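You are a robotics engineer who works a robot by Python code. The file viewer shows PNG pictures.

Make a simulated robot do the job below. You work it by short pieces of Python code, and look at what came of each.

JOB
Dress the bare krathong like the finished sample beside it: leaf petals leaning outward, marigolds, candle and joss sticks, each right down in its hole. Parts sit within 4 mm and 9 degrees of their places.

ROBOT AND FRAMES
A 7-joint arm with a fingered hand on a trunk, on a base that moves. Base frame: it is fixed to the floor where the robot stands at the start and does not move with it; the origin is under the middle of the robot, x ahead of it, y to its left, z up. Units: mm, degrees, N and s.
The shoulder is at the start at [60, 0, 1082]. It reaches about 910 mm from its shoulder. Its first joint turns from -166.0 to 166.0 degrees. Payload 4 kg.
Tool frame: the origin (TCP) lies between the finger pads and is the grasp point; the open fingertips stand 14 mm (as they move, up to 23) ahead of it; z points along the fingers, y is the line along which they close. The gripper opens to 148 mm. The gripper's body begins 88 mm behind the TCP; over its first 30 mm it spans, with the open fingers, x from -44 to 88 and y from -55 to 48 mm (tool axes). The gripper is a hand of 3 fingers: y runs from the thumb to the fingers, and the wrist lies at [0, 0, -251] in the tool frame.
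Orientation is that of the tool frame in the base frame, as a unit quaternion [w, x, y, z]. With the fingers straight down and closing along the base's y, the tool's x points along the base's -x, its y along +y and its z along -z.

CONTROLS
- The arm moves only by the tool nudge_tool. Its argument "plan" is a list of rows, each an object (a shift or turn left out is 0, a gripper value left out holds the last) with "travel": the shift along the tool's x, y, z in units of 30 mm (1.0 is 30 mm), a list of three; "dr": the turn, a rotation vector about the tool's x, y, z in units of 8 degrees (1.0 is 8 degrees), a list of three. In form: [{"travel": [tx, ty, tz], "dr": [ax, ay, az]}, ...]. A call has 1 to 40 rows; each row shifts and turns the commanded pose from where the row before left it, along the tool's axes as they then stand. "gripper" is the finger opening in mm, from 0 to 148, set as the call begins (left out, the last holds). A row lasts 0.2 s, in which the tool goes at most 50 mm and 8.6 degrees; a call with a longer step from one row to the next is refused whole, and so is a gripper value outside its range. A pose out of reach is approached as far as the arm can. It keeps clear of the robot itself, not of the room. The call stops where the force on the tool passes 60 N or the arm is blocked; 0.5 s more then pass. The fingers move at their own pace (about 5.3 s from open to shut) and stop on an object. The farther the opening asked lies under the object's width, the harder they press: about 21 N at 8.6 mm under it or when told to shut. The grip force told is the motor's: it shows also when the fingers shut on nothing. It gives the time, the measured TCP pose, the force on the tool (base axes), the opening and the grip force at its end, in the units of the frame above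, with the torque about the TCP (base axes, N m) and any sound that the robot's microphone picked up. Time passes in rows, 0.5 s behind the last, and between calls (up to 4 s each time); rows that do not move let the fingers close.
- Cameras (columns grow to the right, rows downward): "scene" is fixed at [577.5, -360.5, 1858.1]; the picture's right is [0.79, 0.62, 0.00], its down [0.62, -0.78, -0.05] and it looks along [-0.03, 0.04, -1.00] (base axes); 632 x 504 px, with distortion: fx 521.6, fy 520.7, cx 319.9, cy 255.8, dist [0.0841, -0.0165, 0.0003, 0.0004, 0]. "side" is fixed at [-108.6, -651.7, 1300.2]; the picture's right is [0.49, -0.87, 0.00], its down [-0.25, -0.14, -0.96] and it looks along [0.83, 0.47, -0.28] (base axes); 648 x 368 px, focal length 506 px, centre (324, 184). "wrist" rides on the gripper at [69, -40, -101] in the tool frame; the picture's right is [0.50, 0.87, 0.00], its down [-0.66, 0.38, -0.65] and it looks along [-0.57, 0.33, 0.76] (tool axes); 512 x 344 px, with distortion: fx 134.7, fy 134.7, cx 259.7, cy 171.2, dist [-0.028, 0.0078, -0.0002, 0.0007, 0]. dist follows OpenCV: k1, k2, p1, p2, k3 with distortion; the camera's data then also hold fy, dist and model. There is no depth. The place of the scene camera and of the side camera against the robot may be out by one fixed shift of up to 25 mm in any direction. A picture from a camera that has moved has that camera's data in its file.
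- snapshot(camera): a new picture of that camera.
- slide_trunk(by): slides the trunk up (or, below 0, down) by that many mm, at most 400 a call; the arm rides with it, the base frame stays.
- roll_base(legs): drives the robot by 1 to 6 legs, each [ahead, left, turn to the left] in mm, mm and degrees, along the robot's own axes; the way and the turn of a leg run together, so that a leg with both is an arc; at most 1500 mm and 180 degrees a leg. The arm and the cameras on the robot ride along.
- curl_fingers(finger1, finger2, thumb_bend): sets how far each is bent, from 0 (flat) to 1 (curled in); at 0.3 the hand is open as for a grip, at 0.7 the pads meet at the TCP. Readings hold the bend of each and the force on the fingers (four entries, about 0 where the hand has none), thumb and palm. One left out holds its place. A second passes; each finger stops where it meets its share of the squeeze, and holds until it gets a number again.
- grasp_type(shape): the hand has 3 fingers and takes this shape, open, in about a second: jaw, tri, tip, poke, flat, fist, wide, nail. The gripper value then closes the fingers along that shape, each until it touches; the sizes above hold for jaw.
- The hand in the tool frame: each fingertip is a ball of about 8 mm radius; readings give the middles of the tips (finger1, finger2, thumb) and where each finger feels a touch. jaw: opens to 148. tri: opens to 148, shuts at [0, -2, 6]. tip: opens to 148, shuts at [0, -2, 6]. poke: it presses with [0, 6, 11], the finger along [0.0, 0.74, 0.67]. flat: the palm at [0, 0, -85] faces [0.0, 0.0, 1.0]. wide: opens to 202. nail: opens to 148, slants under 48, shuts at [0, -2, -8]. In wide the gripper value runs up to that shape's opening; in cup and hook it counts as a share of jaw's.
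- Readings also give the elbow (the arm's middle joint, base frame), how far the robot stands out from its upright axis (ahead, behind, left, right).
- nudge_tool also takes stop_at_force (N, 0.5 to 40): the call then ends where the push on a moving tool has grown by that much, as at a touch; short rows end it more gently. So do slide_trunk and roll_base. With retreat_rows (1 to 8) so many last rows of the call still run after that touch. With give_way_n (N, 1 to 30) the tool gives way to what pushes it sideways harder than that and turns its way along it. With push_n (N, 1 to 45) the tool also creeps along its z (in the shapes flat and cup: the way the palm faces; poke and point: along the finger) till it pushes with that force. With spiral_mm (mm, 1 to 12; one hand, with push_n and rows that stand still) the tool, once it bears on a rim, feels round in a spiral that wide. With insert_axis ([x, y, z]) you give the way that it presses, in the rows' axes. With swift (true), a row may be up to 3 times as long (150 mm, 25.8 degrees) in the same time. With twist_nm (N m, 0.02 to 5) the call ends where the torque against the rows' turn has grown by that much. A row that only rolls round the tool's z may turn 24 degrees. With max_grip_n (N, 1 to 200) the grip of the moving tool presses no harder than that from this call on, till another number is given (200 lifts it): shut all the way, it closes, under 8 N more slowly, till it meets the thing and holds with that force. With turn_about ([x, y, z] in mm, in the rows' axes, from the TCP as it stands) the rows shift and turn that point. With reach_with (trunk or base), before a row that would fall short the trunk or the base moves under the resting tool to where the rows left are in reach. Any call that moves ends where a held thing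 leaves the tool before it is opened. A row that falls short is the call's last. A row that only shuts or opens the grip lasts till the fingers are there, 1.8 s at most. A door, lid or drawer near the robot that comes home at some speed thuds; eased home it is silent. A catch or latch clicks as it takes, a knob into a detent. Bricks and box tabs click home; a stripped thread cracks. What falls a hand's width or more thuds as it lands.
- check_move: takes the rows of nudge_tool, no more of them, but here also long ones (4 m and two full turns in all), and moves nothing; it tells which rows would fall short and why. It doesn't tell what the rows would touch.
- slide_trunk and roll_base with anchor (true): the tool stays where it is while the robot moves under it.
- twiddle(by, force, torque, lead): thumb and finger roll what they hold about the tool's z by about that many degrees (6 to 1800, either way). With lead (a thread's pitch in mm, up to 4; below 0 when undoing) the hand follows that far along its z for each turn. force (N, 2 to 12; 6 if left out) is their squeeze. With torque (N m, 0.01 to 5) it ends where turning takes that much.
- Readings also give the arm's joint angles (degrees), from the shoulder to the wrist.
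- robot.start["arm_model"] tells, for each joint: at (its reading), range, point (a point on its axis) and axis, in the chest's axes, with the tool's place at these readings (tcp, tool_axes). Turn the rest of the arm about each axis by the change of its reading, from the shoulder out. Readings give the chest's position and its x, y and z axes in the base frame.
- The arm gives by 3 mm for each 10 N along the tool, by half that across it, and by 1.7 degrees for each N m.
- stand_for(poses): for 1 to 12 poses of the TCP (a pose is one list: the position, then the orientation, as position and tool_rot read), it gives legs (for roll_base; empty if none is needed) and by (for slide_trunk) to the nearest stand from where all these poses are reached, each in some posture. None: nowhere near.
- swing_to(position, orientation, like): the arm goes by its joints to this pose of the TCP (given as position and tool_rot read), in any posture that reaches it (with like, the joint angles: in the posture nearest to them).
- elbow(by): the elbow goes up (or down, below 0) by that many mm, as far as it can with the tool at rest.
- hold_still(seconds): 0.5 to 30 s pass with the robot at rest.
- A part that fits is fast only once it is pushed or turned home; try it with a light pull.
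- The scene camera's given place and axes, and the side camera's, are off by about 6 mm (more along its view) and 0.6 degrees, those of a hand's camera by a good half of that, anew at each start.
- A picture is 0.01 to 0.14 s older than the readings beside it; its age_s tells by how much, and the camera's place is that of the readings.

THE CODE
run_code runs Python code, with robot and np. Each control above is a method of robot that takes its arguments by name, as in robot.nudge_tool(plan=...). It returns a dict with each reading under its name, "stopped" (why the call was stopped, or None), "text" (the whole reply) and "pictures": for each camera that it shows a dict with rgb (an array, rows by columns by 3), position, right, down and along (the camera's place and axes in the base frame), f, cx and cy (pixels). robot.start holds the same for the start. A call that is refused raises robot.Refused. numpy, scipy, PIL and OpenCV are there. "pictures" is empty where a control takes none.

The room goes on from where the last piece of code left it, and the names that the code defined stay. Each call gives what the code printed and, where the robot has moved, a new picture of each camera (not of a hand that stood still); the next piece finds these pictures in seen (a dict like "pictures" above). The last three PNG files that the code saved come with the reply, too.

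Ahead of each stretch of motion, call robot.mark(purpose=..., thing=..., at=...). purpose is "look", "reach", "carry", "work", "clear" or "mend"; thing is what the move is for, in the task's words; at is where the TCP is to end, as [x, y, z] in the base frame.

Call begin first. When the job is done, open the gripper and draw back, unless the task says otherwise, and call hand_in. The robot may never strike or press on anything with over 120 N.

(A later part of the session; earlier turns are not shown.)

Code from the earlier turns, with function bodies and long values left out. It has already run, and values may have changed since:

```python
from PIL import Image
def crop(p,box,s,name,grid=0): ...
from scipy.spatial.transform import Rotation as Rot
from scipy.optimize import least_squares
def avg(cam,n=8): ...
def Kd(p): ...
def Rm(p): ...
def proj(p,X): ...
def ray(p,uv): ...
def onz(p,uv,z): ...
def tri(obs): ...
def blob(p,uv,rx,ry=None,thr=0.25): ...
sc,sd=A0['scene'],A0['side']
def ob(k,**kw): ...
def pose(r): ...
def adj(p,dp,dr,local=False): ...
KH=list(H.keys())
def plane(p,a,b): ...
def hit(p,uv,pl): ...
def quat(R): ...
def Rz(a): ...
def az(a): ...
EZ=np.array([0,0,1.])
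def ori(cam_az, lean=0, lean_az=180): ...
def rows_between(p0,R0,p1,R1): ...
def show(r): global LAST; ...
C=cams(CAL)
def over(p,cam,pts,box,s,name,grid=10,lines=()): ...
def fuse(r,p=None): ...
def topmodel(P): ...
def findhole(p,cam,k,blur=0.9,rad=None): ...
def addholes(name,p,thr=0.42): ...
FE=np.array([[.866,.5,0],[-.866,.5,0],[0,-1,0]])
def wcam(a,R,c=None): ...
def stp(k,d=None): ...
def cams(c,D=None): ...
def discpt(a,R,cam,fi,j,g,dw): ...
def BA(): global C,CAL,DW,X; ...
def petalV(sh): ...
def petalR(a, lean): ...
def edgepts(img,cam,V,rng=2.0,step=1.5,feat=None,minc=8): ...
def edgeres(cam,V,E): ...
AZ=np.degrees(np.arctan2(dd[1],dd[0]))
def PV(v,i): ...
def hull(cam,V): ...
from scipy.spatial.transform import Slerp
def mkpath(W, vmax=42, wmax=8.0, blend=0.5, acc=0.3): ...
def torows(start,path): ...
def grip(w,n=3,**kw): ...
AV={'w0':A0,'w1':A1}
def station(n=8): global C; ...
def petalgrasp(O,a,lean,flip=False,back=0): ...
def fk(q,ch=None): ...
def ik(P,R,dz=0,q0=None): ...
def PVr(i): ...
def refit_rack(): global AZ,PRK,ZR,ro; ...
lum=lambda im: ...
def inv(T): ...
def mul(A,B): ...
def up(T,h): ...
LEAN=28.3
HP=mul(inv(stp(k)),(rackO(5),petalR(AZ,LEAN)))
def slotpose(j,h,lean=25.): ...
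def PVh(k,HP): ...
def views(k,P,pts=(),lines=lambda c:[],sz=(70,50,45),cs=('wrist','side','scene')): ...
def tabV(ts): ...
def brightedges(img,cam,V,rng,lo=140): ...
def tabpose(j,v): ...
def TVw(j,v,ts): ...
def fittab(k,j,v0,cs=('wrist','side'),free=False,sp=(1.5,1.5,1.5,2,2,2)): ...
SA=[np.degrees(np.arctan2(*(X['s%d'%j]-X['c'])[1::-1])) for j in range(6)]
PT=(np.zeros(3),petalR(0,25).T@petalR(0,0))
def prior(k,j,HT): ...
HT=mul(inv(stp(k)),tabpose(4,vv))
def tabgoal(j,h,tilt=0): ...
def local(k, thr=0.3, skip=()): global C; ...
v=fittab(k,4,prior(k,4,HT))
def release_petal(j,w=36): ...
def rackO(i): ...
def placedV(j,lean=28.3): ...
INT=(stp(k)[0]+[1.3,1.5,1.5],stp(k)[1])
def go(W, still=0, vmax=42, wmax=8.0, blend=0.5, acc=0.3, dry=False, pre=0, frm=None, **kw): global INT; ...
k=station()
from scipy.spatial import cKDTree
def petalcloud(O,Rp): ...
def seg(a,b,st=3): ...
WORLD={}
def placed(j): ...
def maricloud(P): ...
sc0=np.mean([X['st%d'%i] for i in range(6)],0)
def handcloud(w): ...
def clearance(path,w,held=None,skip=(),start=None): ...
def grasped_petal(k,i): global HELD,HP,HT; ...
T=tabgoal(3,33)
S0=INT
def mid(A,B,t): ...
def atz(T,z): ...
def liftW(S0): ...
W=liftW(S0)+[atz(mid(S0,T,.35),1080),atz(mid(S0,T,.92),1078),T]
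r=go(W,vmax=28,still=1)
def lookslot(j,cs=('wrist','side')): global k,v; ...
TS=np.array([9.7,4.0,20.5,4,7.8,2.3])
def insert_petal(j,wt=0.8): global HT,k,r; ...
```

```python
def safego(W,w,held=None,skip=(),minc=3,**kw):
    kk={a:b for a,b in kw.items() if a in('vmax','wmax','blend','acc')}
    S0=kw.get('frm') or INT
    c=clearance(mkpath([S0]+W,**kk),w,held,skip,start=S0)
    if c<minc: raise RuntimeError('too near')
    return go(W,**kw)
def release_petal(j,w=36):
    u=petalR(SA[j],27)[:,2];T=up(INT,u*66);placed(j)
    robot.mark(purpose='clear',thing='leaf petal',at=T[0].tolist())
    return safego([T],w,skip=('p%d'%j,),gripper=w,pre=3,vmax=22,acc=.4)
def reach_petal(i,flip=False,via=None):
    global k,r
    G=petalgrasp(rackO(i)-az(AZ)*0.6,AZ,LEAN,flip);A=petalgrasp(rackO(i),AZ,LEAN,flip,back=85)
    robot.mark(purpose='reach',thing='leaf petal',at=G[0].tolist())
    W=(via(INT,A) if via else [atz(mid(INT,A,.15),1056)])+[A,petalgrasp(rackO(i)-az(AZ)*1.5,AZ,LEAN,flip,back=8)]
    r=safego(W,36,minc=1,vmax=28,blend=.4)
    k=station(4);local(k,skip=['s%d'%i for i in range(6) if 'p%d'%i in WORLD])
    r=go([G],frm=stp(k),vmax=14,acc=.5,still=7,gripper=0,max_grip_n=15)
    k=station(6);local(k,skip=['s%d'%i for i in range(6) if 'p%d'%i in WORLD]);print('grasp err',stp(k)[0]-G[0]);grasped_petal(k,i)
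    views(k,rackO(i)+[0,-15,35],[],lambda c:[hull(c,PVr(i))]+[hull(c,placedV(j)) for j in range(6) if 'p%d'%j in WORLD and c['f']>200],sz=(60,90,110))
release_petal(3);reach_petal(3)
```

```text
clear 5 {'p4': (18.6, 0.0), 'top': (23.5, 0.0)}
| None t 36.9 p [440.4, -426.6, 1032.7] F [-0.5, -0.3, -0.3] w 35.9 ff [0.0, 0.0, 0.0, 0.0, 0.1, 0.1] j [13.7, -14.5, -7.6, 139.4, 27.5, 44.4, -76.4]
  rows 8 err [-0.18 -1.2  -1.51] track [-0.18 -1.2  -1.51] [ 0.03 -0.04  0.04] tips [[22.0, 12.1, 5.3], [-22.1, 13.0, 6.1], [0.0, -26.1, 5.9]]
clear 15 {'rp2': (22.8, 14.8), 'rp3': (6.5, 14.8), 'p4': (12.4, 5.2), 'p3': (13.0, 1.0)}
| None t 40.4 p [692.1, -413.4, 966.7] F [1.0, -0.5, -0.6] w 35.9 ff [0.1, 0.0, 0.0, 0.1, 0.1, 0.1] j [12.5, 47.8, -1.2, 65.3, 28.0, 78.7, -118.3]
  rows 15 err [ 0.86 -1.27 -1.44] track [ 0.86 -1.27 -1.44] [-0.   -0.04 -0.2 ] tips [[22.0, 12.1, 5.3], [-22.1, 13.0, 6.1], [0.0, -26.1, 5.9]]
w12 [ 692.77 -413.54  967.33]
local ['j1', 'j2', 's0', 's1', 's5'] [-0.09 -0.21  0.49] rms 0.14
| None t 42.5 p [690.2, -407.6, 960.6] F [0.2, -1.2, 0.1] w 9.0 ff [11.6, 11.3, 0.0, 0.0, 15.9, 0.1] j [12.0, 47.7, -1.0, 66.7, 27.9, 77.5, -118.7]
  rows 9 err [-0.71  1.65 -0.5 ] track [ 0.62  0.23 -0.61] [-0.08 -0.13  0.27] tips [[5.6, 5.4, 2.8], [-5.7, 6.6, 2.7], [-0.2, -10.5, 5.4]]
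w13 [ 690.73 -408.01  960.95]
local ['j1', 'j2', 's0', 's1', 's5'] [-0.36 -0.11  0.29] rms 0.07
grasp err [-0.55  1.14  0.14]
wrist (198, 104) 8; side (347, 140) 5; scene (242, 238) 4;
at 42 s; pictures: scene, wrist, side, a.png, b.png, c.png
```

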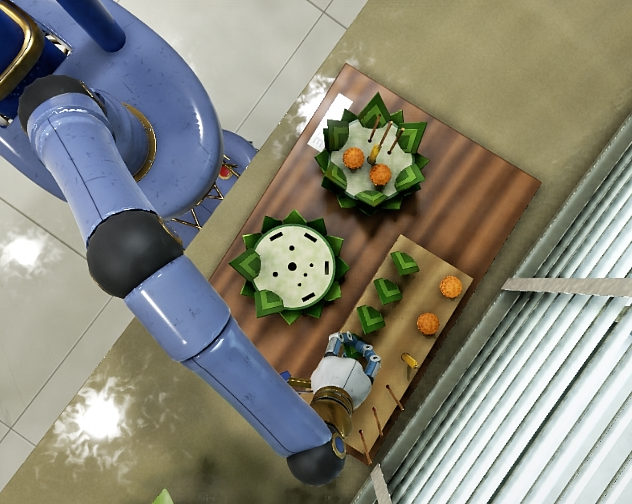

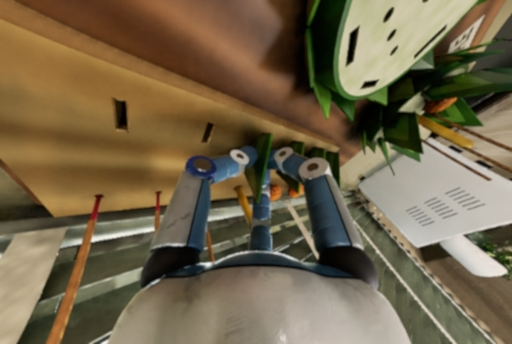

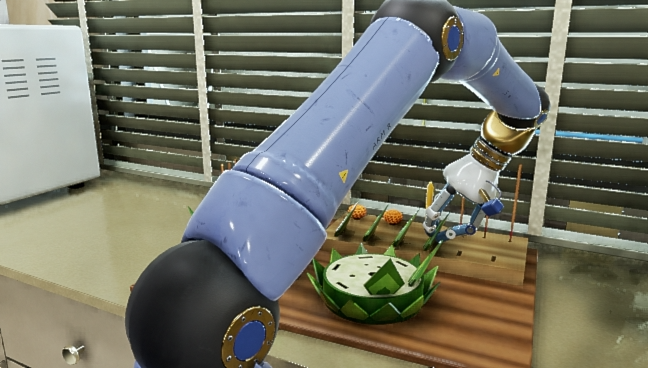

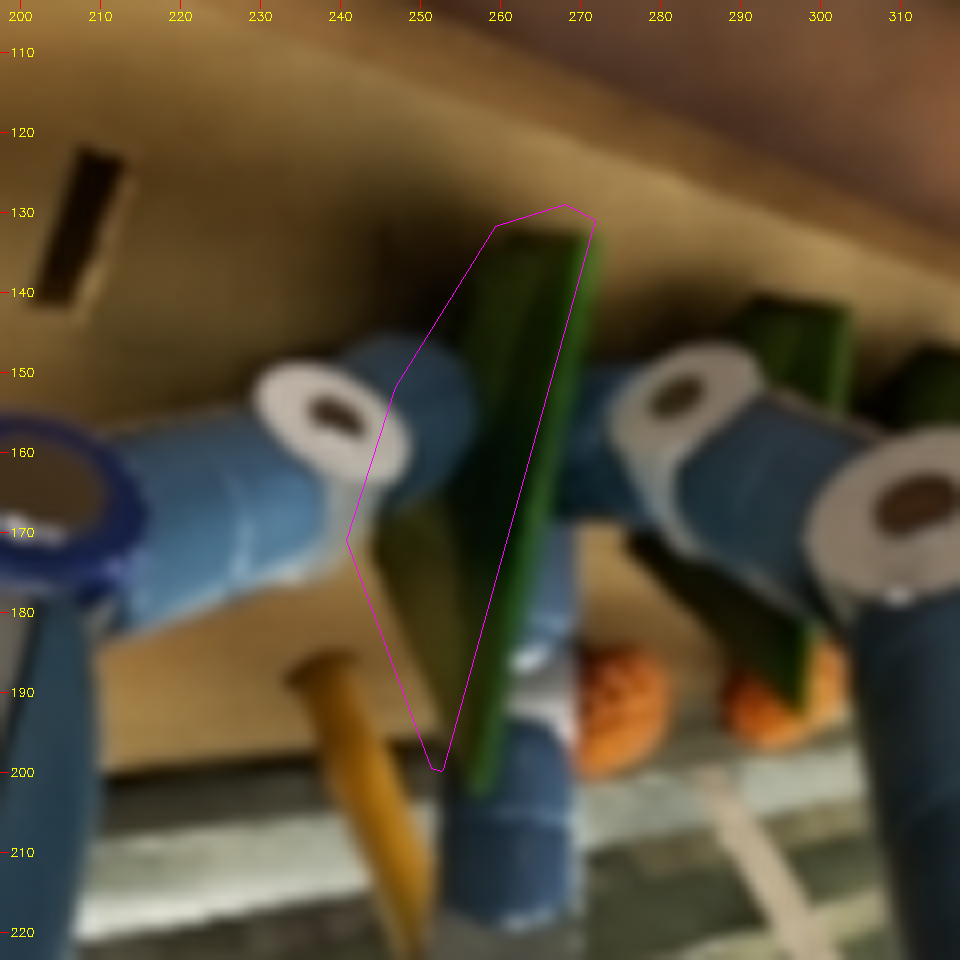

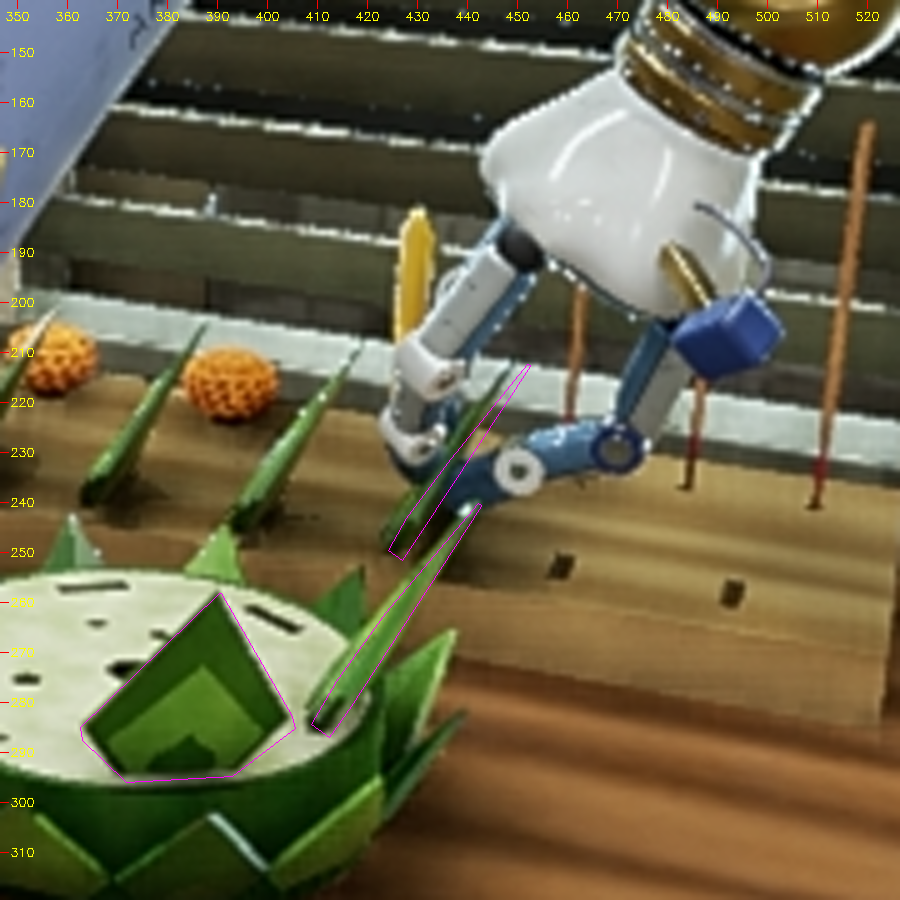

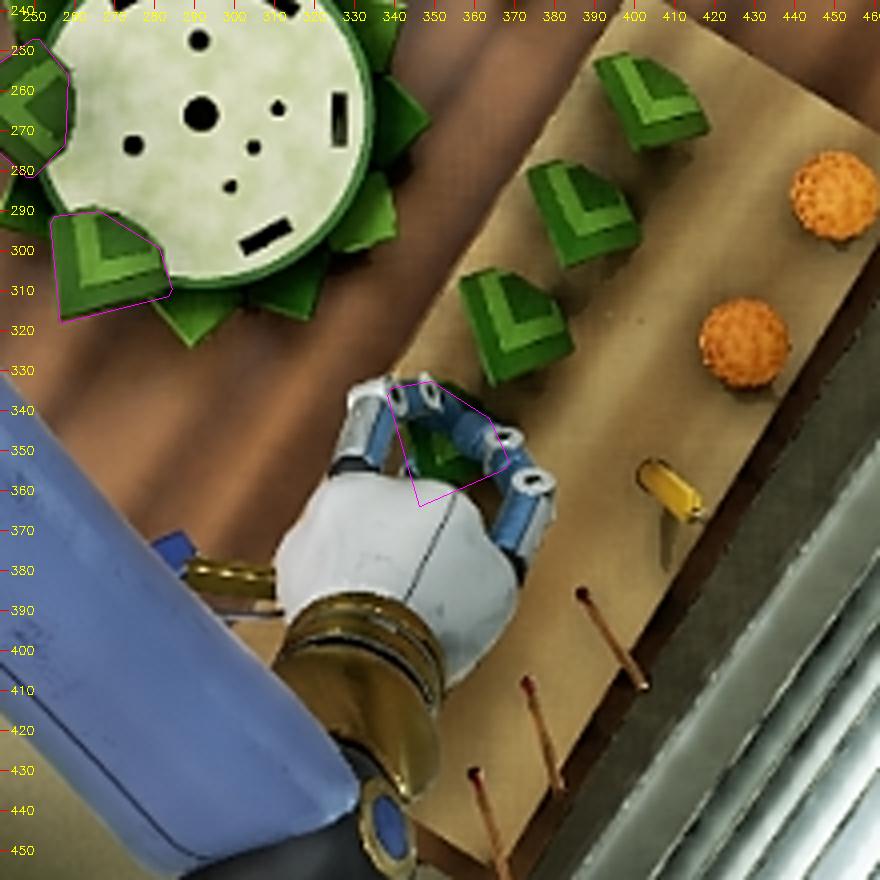

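```python
def grasped_petal(k,i,lean=27.3,off=1.0):
    global HP,HT,HELD
    HP=mul(inv(stp(k)),(rackO(i)-az(AZ)*off,petalR(AZ,lean)));HT=mul(HP,PT);WORLD.pop('rp%d'%i,None)
    HT=(HT[0]-HT[1][:,2]*0.6,HT[1])
    HELD=(np.r_[petalcloud(*HP),HT[0]+tabV(TS)@HT[1].T],3)
grasped_petal(k,3,26.3,1.3)
T=tabgoal(5,33);S0=INT
W=liftW(S0)+[atz(mid(S0,T,.9),1040),T]
robot.mark(purpose='carry',thing='leaf petal',at=tabgoal(5,0)[0].tolist())
r=safego(W,9,HELD,vmax=28,still=1)
lookslot(5)
```

```text
clear 14 {'rp2': (13.7, 5.5), 'top': (9.6, 13.8)}
| None t 45.6 p [590.8, -394.5, 1008.2] F [0.3, 0.3, 0.1] w 9.1 ff [11.4, 11.5, 0.1, 0.0, 18.6, 0.0] j [7.3, 40.3, 5.3, 71.2, 5.8, 93.8, -160.6]
  rows 15 err [ 0.07  0.3  -0.13] track [ 0.07  0.3  -0.13] [ 0.23 -0.17  0.14] tips [[6.8, 4.3, 4.2], [-6.9, 5.4, 3.7], [0.1, -12.1, 5.0]]
w14 [ 589.96 -394.51 1007.64]
local ['c', 'm2'] [0.11 0.99 0.29] rms 0.06
prior [-1.04 -1.08 32.59  0.06  0.23  0.11] 
fit [-2.59 -1.61 30.61 -7.55  1.42  2.08  9.7   4.   20.5   4.    7.8   2.3 ] {'wrist': (17, np.float64(0.13)), 'side': (6, np.float64(0.16))} tip(across,out,up) [-3.05 -4.31 10.29]
wrist (211, 97) 12; side (370, 222) 16; scene (269, 255) 12;
at 46 s; pictures: scene, wrist, side, a.png, b.png, c.png
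```

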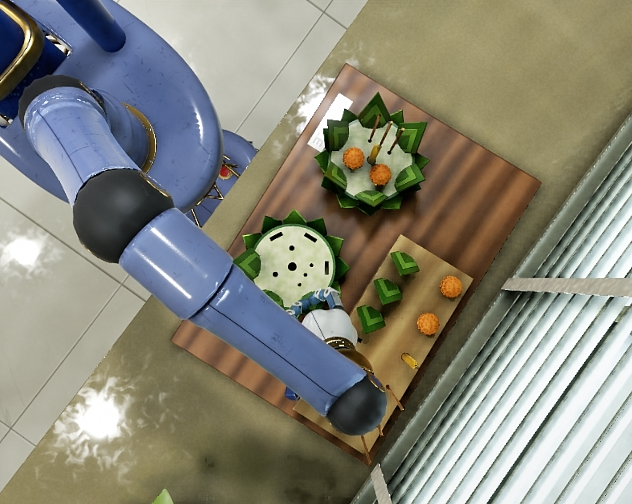

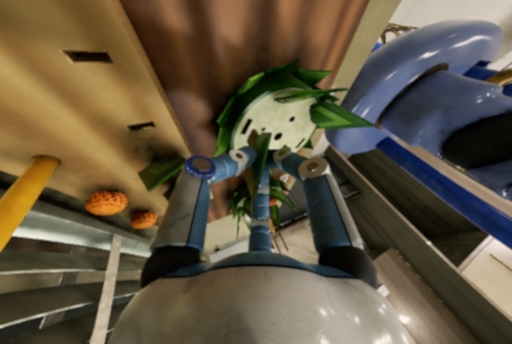

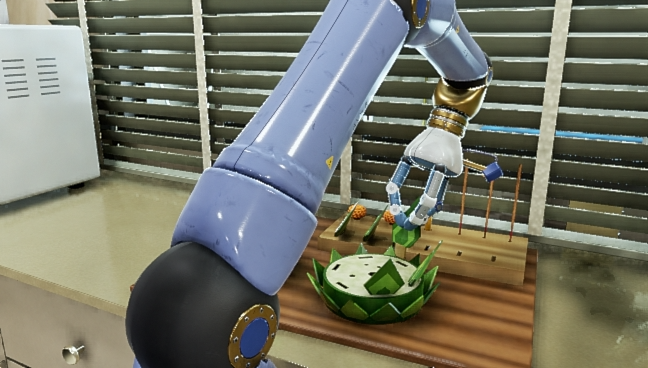

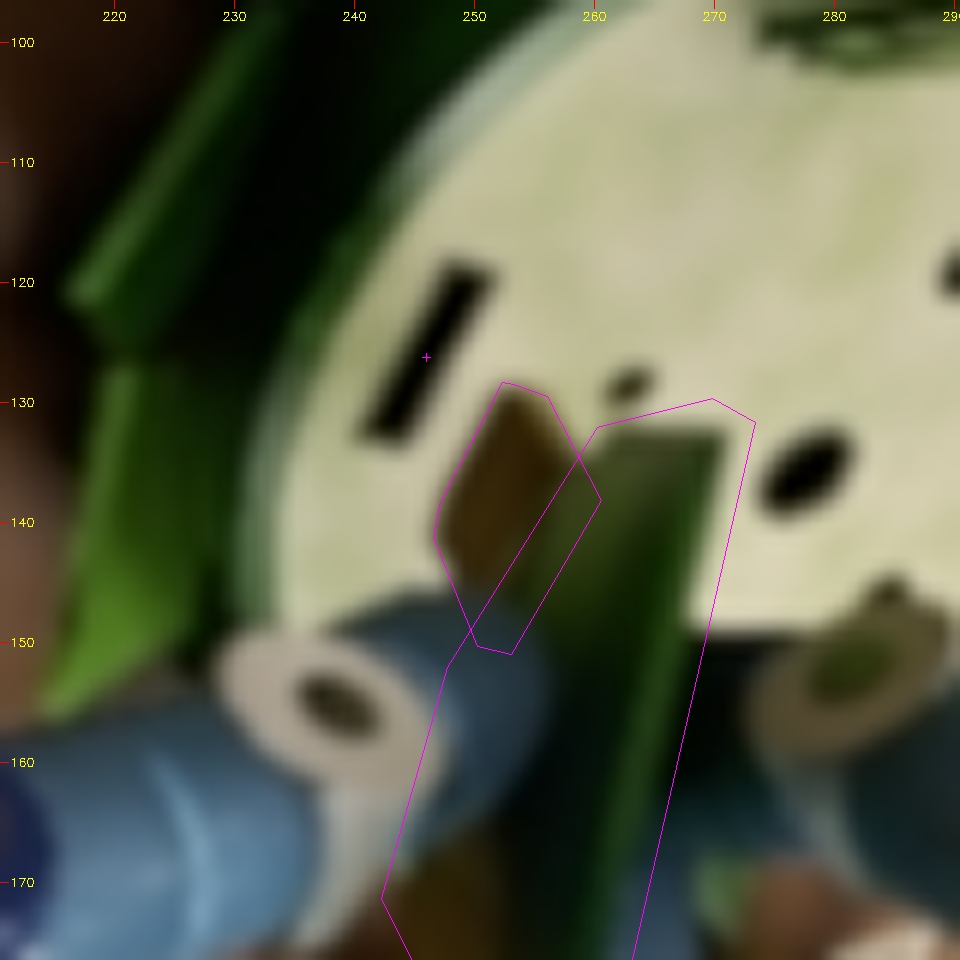

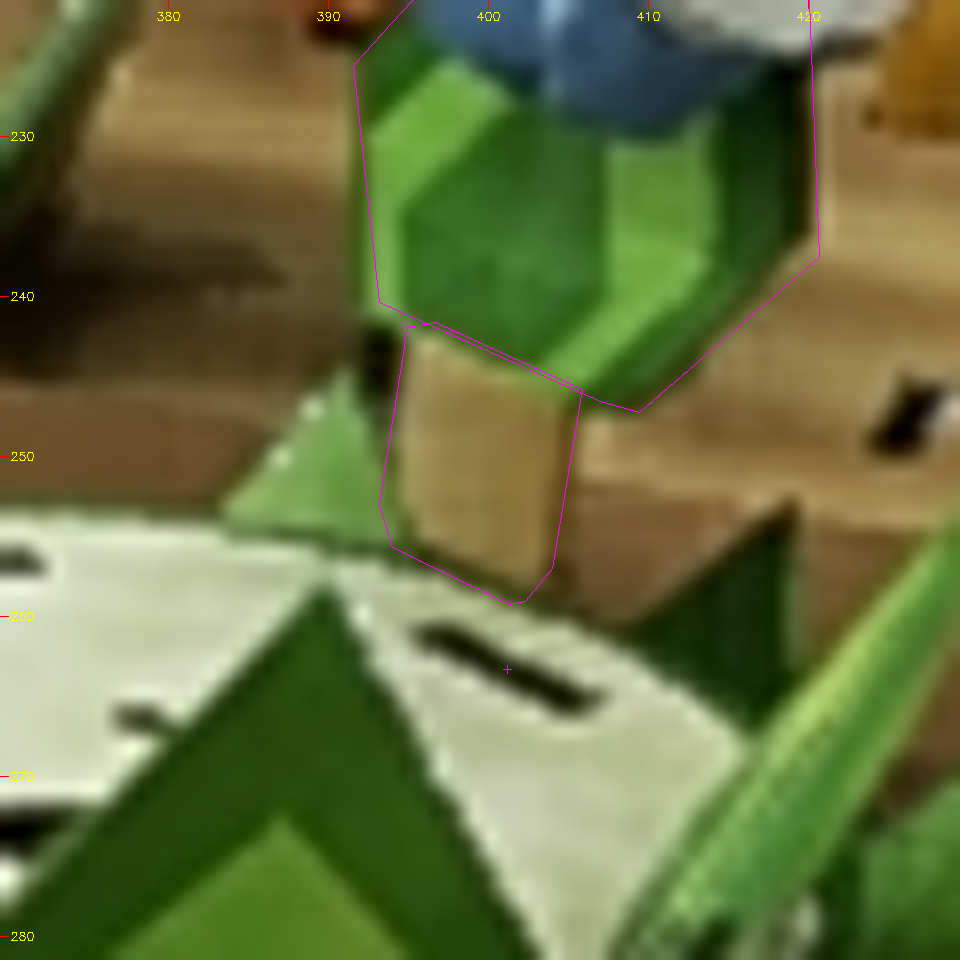

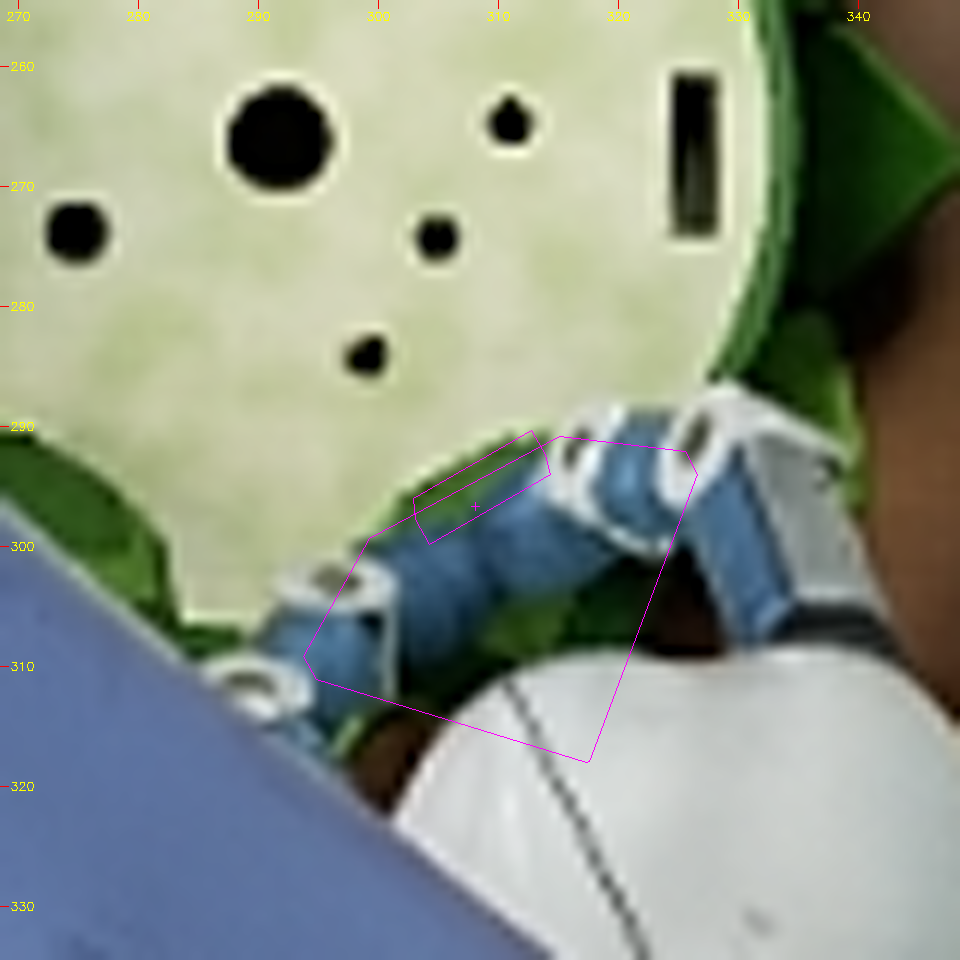

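```python
v=fittab(k,5,prior(k,5,HT),cs=('wrist',),sp=(1,1,.5,1.5,1.5,1.5))
def gam(im,g=.6): return (255*(im/255.)**g).astype(np.uint8)
Image.fromarray(np.hstack([crop(gam(AV[q]['wrist']['rgb']),(236,118,280,208),10,'t.png',5) for q in ('w5','w10',k)])).save('a.png')
over(AV[k]['side'],C['side'],[X['s5']],(385,185,435,270),13,'b.png',lines=[hull(C['side'],TVw(5,v,TS)),hull(C['side'],PVh(k,HP))]);import os;os.remove('t.png')
```

```text
prior [-1.04 -1.08 32.59  0.06  0.23  0.11] 
fit [-2.71 -2.52 32.76 -0.88  0.5   2.26  9.7   4.   20.5   4.    7.8   2.3 ] {'wrist': (17, np.float64(0.13))} tip(across,out,up) [-2.88 -2.84 12.26]
at 46 s; pictures: a.png, b.png
```

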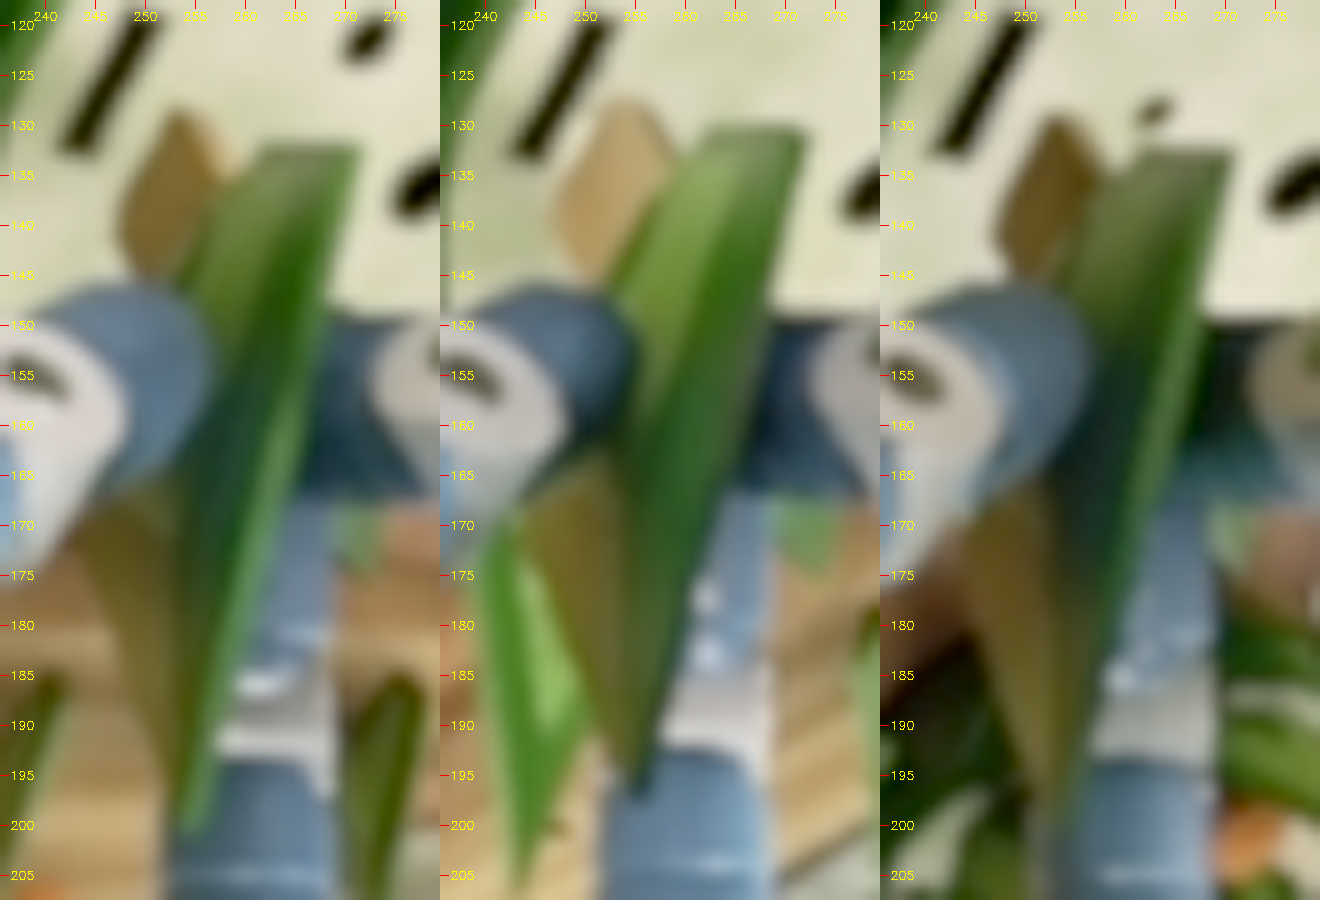

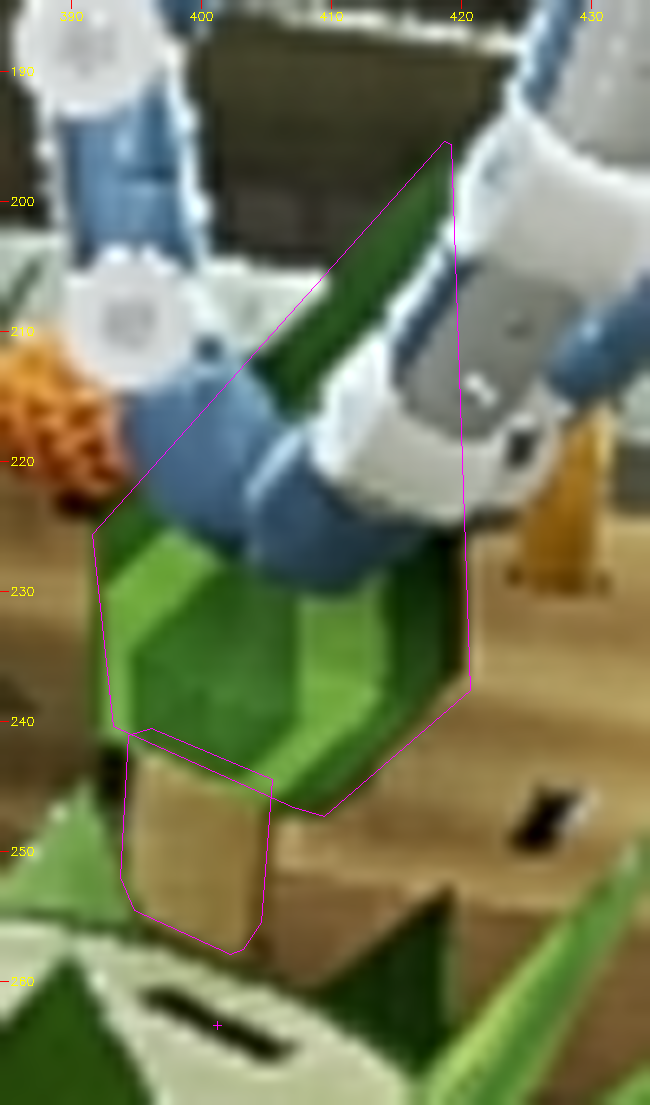

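```python
HT5=mul(inv(stp('w5')),tabpose(4,np.array([-2.1,-1.54,34,-.87,0,0])))
HT=HT5;v=fittab(k,5,prior(k,5,HT),cs=('wrist',),sp=(1,1,.5,1,1,1))
p=insert_petal(5)
views(k,X['s5'],[X[h] for h in KH],sz=(60,45,60))
```

```text
prior [-2.06 -1.52 33.64 -2.03  0.3   0.45] 
fit [-2.37 -1.56 33.57 -2.06  0.38  1.57  9.7   4.   20.5   4.    7.8   2.3 ] {'wrist': (17, np.float64(0.19))} tip(across,out,up) [-2.5  -2.3  13.08]
| stopped in row 10: the force on the tool changed by as much as was asked; the commanded pose now lies on the row's line, as far along as the tool got t 48.3 p [589.8, -394.3, 975.1] F [-0.3, 0.4, 1.2] w 9.4 ff [11.8, 11.3, 0.0, 0.1, 18.7, 0.1] j [7.2, 40.7, 5.2, 75.8, 5.3, 86.8, -159.8]
  rows 10 err [0.47 1.52 3.25] track [-0.12  2.85  0.  ] [-0.11  0.09  0.2 ] tips [[6.8, 4.3, 4.2], [-6.9, 5.4, 3.7], [0.1, -12.1, 5.0]]
w15 [ 589.82 -395.44  975.22]
local ['m2'] [ 0.62  0.41 -0.17] rms 0.12
seat [-0.99  0.69  0.19 -0.02 -0.24  0.11]
wrist (197, 84) 8; side (356, 218) 11; scene (248, 237) 8;
at 48 s; pictures: scene, wrist, side, a.png, b.png, c.png
```

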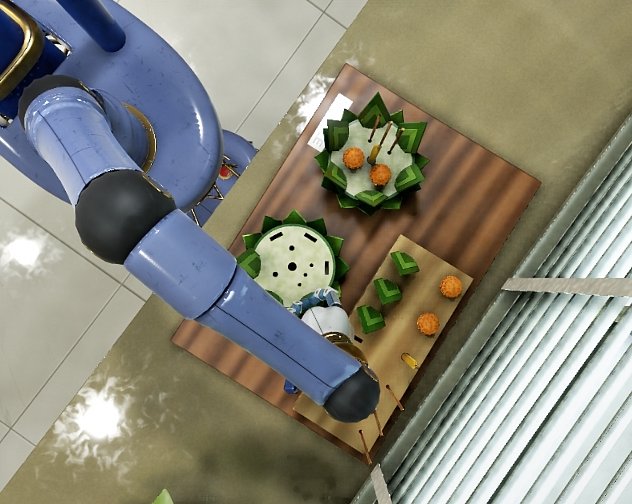

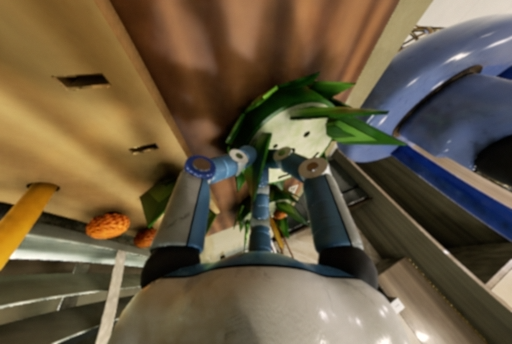

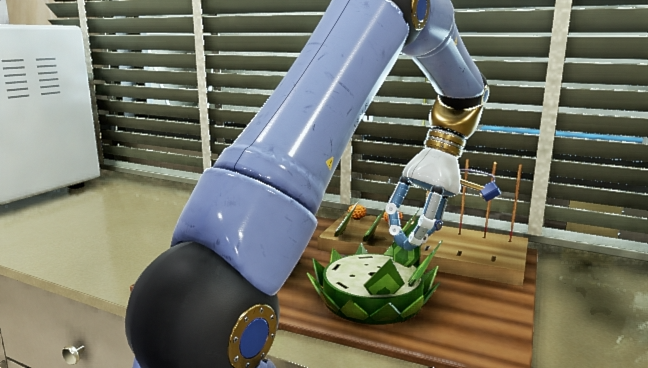

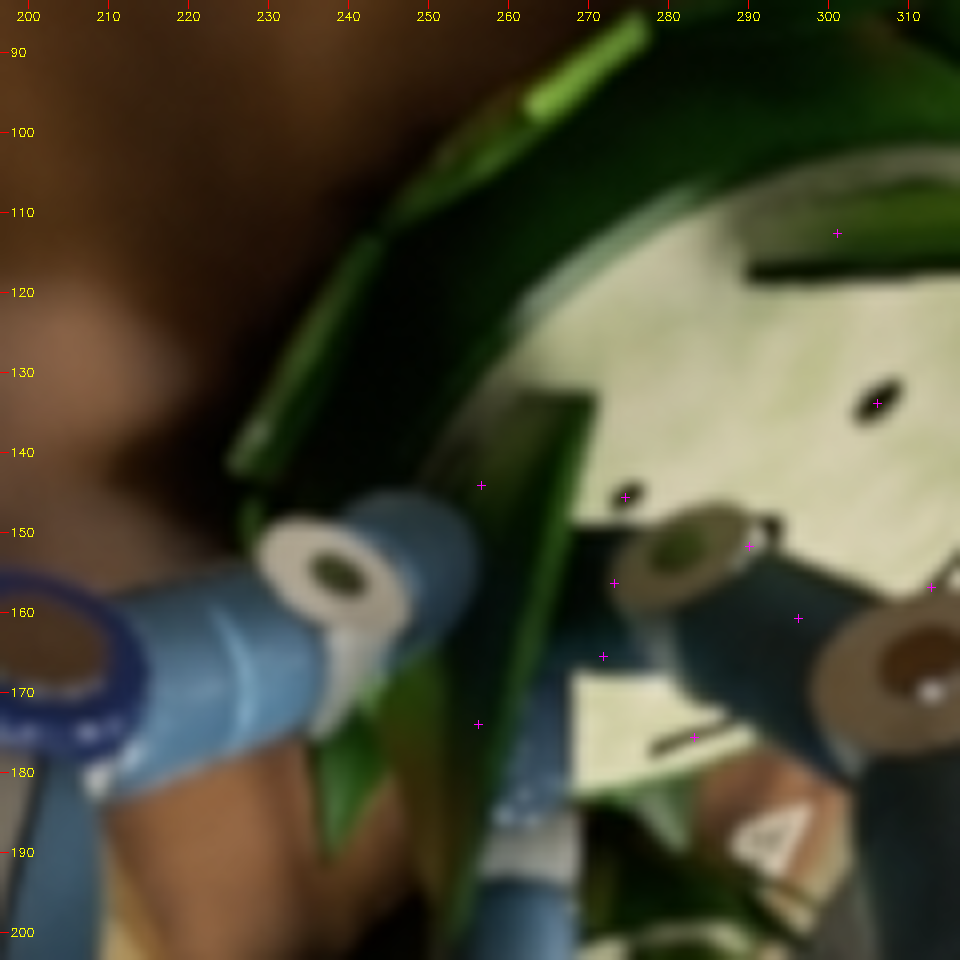

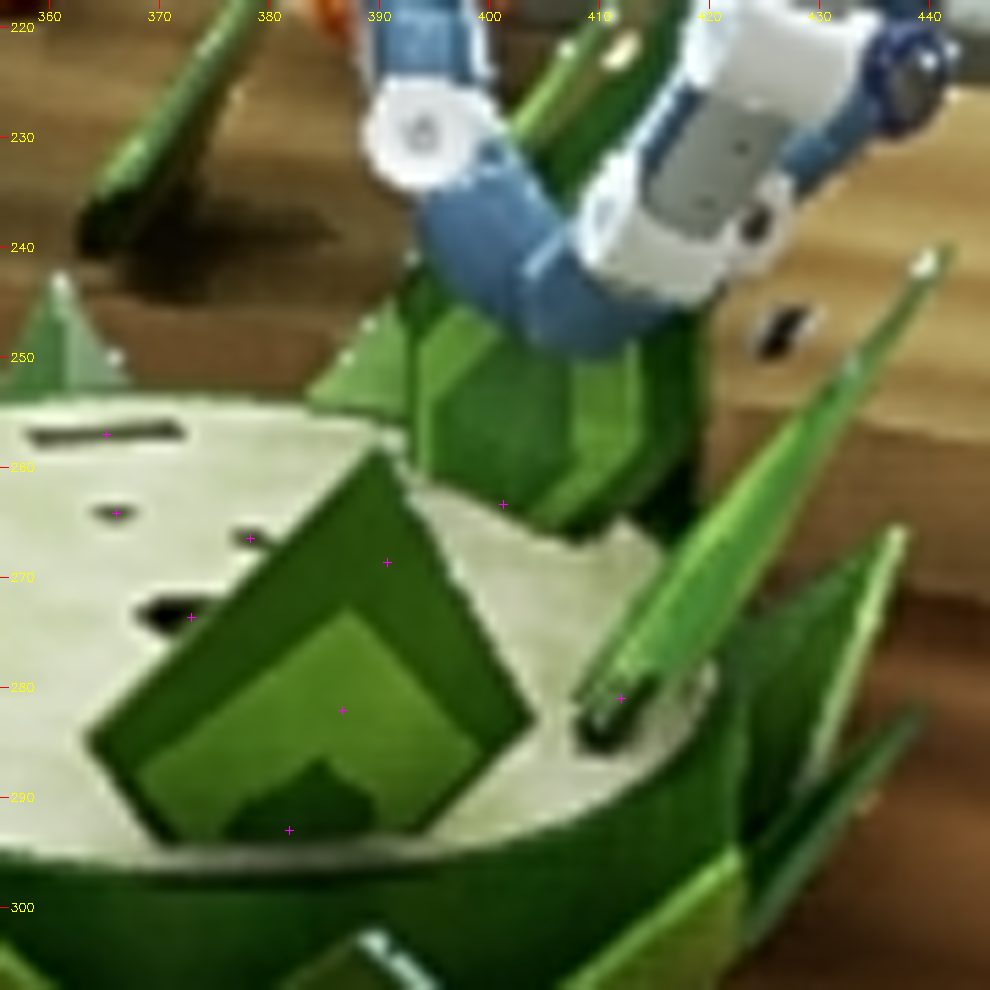

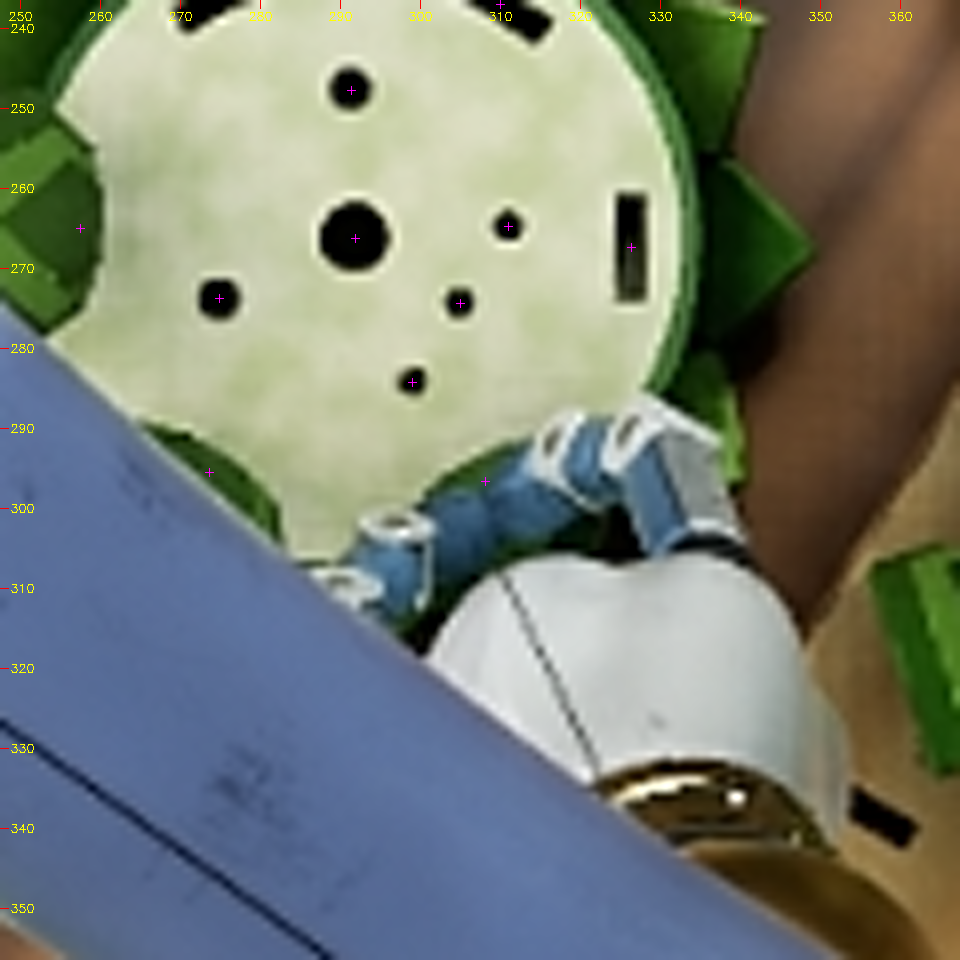

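```python
XK0={h:X[h].copy() for h in KH};SA0=list(SA)
REF={h:findhole(sc,C['scene'],h,blur=.5)[0] for h in KH}
def track(p,apply=True,hs=None):
    global SA
    A=[];B=[];n=[]
    for h in hs or KH:
        if h[0]=='s' and 'p'+h[1] in WORLD: continue
        f=findhole(p,C['scene'],h,blur=.5)
        if f and f[1]<0.4: A.append(onz(C['scene'],REF[h],XK0['c'][2]));B.append(onz(C['scene'],f[0],XK0['c'][2]));n.append(h)
    if len(A)<3: print('track: too few',n);return
    A=np.array(A)-XK0['c'];B=np.array(B)-XK0['c']
    s=least_squares(lambda d:np.r_[((A@Rz(d[2]).T-B)[:,:2]+d[:2]).ravel()/.2,d[2]/2],np.zeros(3),loss='soft_l1');d=s.x
    print('krathong shift',d,n,'rms',(s.fun.std()*.2).round(2))
    if apply:
        for h in KH: X[h]=XK0['c']+Rz(d[2])@(XK0[h]-XK0['c'])+[d[0],d[1],0]
        SA=[a+d[2] for a in SA0]
for q in ('w5','w8','w13','w14','w15'): track(AV[q]['scene'],False)
release_petal(5);reach_petal(2,via=lambda S,A:[]);track(AV[k]['scene'])
```

```text
krathong shift [-0.01 -0.01 -0.02] ['c', 'm1', 'm2', 'j1', 'j2', 'j3', 's0', 's1', 's2', 's5'] rms 0.05
krathong shift [ 0.01 -0.01 -0.01] ['c', 'm1', 'm2', 'j1', 'j2', 'j3', 's0', 's1', 's2', 's5'] rms 0.03
krathong shift [-0.02 -0.03 -0.01] ['c', 'm1', 'm2', 'j1', 'j2', 'j3', 's0', 's1', 's2', 's5'] rms 0.04
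krathong shift [-0.   -0.04  0.01] ['c', 'm1', 'm2', 'j1', 'j2', 'j3', 's0', 's1', 's2'] rms 0.04
krathong shift [-0.01 -0.04 -0.01] ['c', 'm1', 'm2', 'j1', 'j2', 'j3', 's0', 's1', 's2'] rms 0.03
clear 5 {'p4': (15.7, 0.0), 'top': (24.1, 0.0)}
| None t 51.4 p [617.3, -408.6, 1034.2] F [0.3, 0.3, 0.6] w 36.8 ff [0.1, 0.0, 0.1, 0.0, 0.1, 0.1] j [8.1, 43.5, 5.5, 60.2, 4.6, 99.7, -159.3]
  rows 8 err [-0.09  0.04  0.29] track [-0.09  0.04  0.29] [-0.09  0.08  0.17] tips [[22.1, 12.7, 6.6], [-22.1, 12.4, 6.3], [-0.6, -26.3, 4.7]]
clear 13 {'rp1': (22.8, 12.8), 'rp2': (6.5, 12.8), 'p5': (14.7, 3.8)}
| None t 54.4 p [686.2, -356.2, 967.0] F [0.5, -0.1, 0.2] w 36.5 ff [0.1, 0.1, 0.0, 0.1, 0.0, 0.1] j [7.7, 44.8, 0.0, 70.9, 28.7, 74.1, -114.4]
  rows 13 err [ 1.27  0.31 -1.14] track [ 1.27  0.31 -1.14] [ 0.09  0.3  -0.12] tips [[22.1, 12.7, 6.6], [-22.1, 12.4, 6.3], [-0.6, -26.3, 4.7]]
w16 [ 687.07 -355.76  967.71]
| None t 56.4 p [683.8, -353.5, 960.9] F [0.9, 0.4, 1.1] w 9.1 ff [12.5, 11.4, 0.1, 0.1, 14.9, 0.1] j [7.4, 44.4, 0.1, 72.8, 28.6, 72.2, -114.9]
  rows 9 err [-0.81  0.14 -0.2 ] track [ 1.13  0.87 -0.45] [-0.23  0.01 -0.37] tips [[5.8, 4.6, 4.6], [-5.7, 6.2, 2.8], [0.2, -11.1, 5.0]]
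w17 [ 684.06 -353.67  961.01]
grasp err [-0.55 -0.03 -0.09]
wrist (199, 104) 8; side (315, 136) 5; scene (259, 210) 4; krathong shift [-0.02 -0.03 -0.01] ['c', 'm1', 'm2', 'j1', 'j2', 'j3', 's0', 's1', 's2'] rms 0.03
at 56 s; pictures: scene, wrist, side, a.png, b.png, c.png
```

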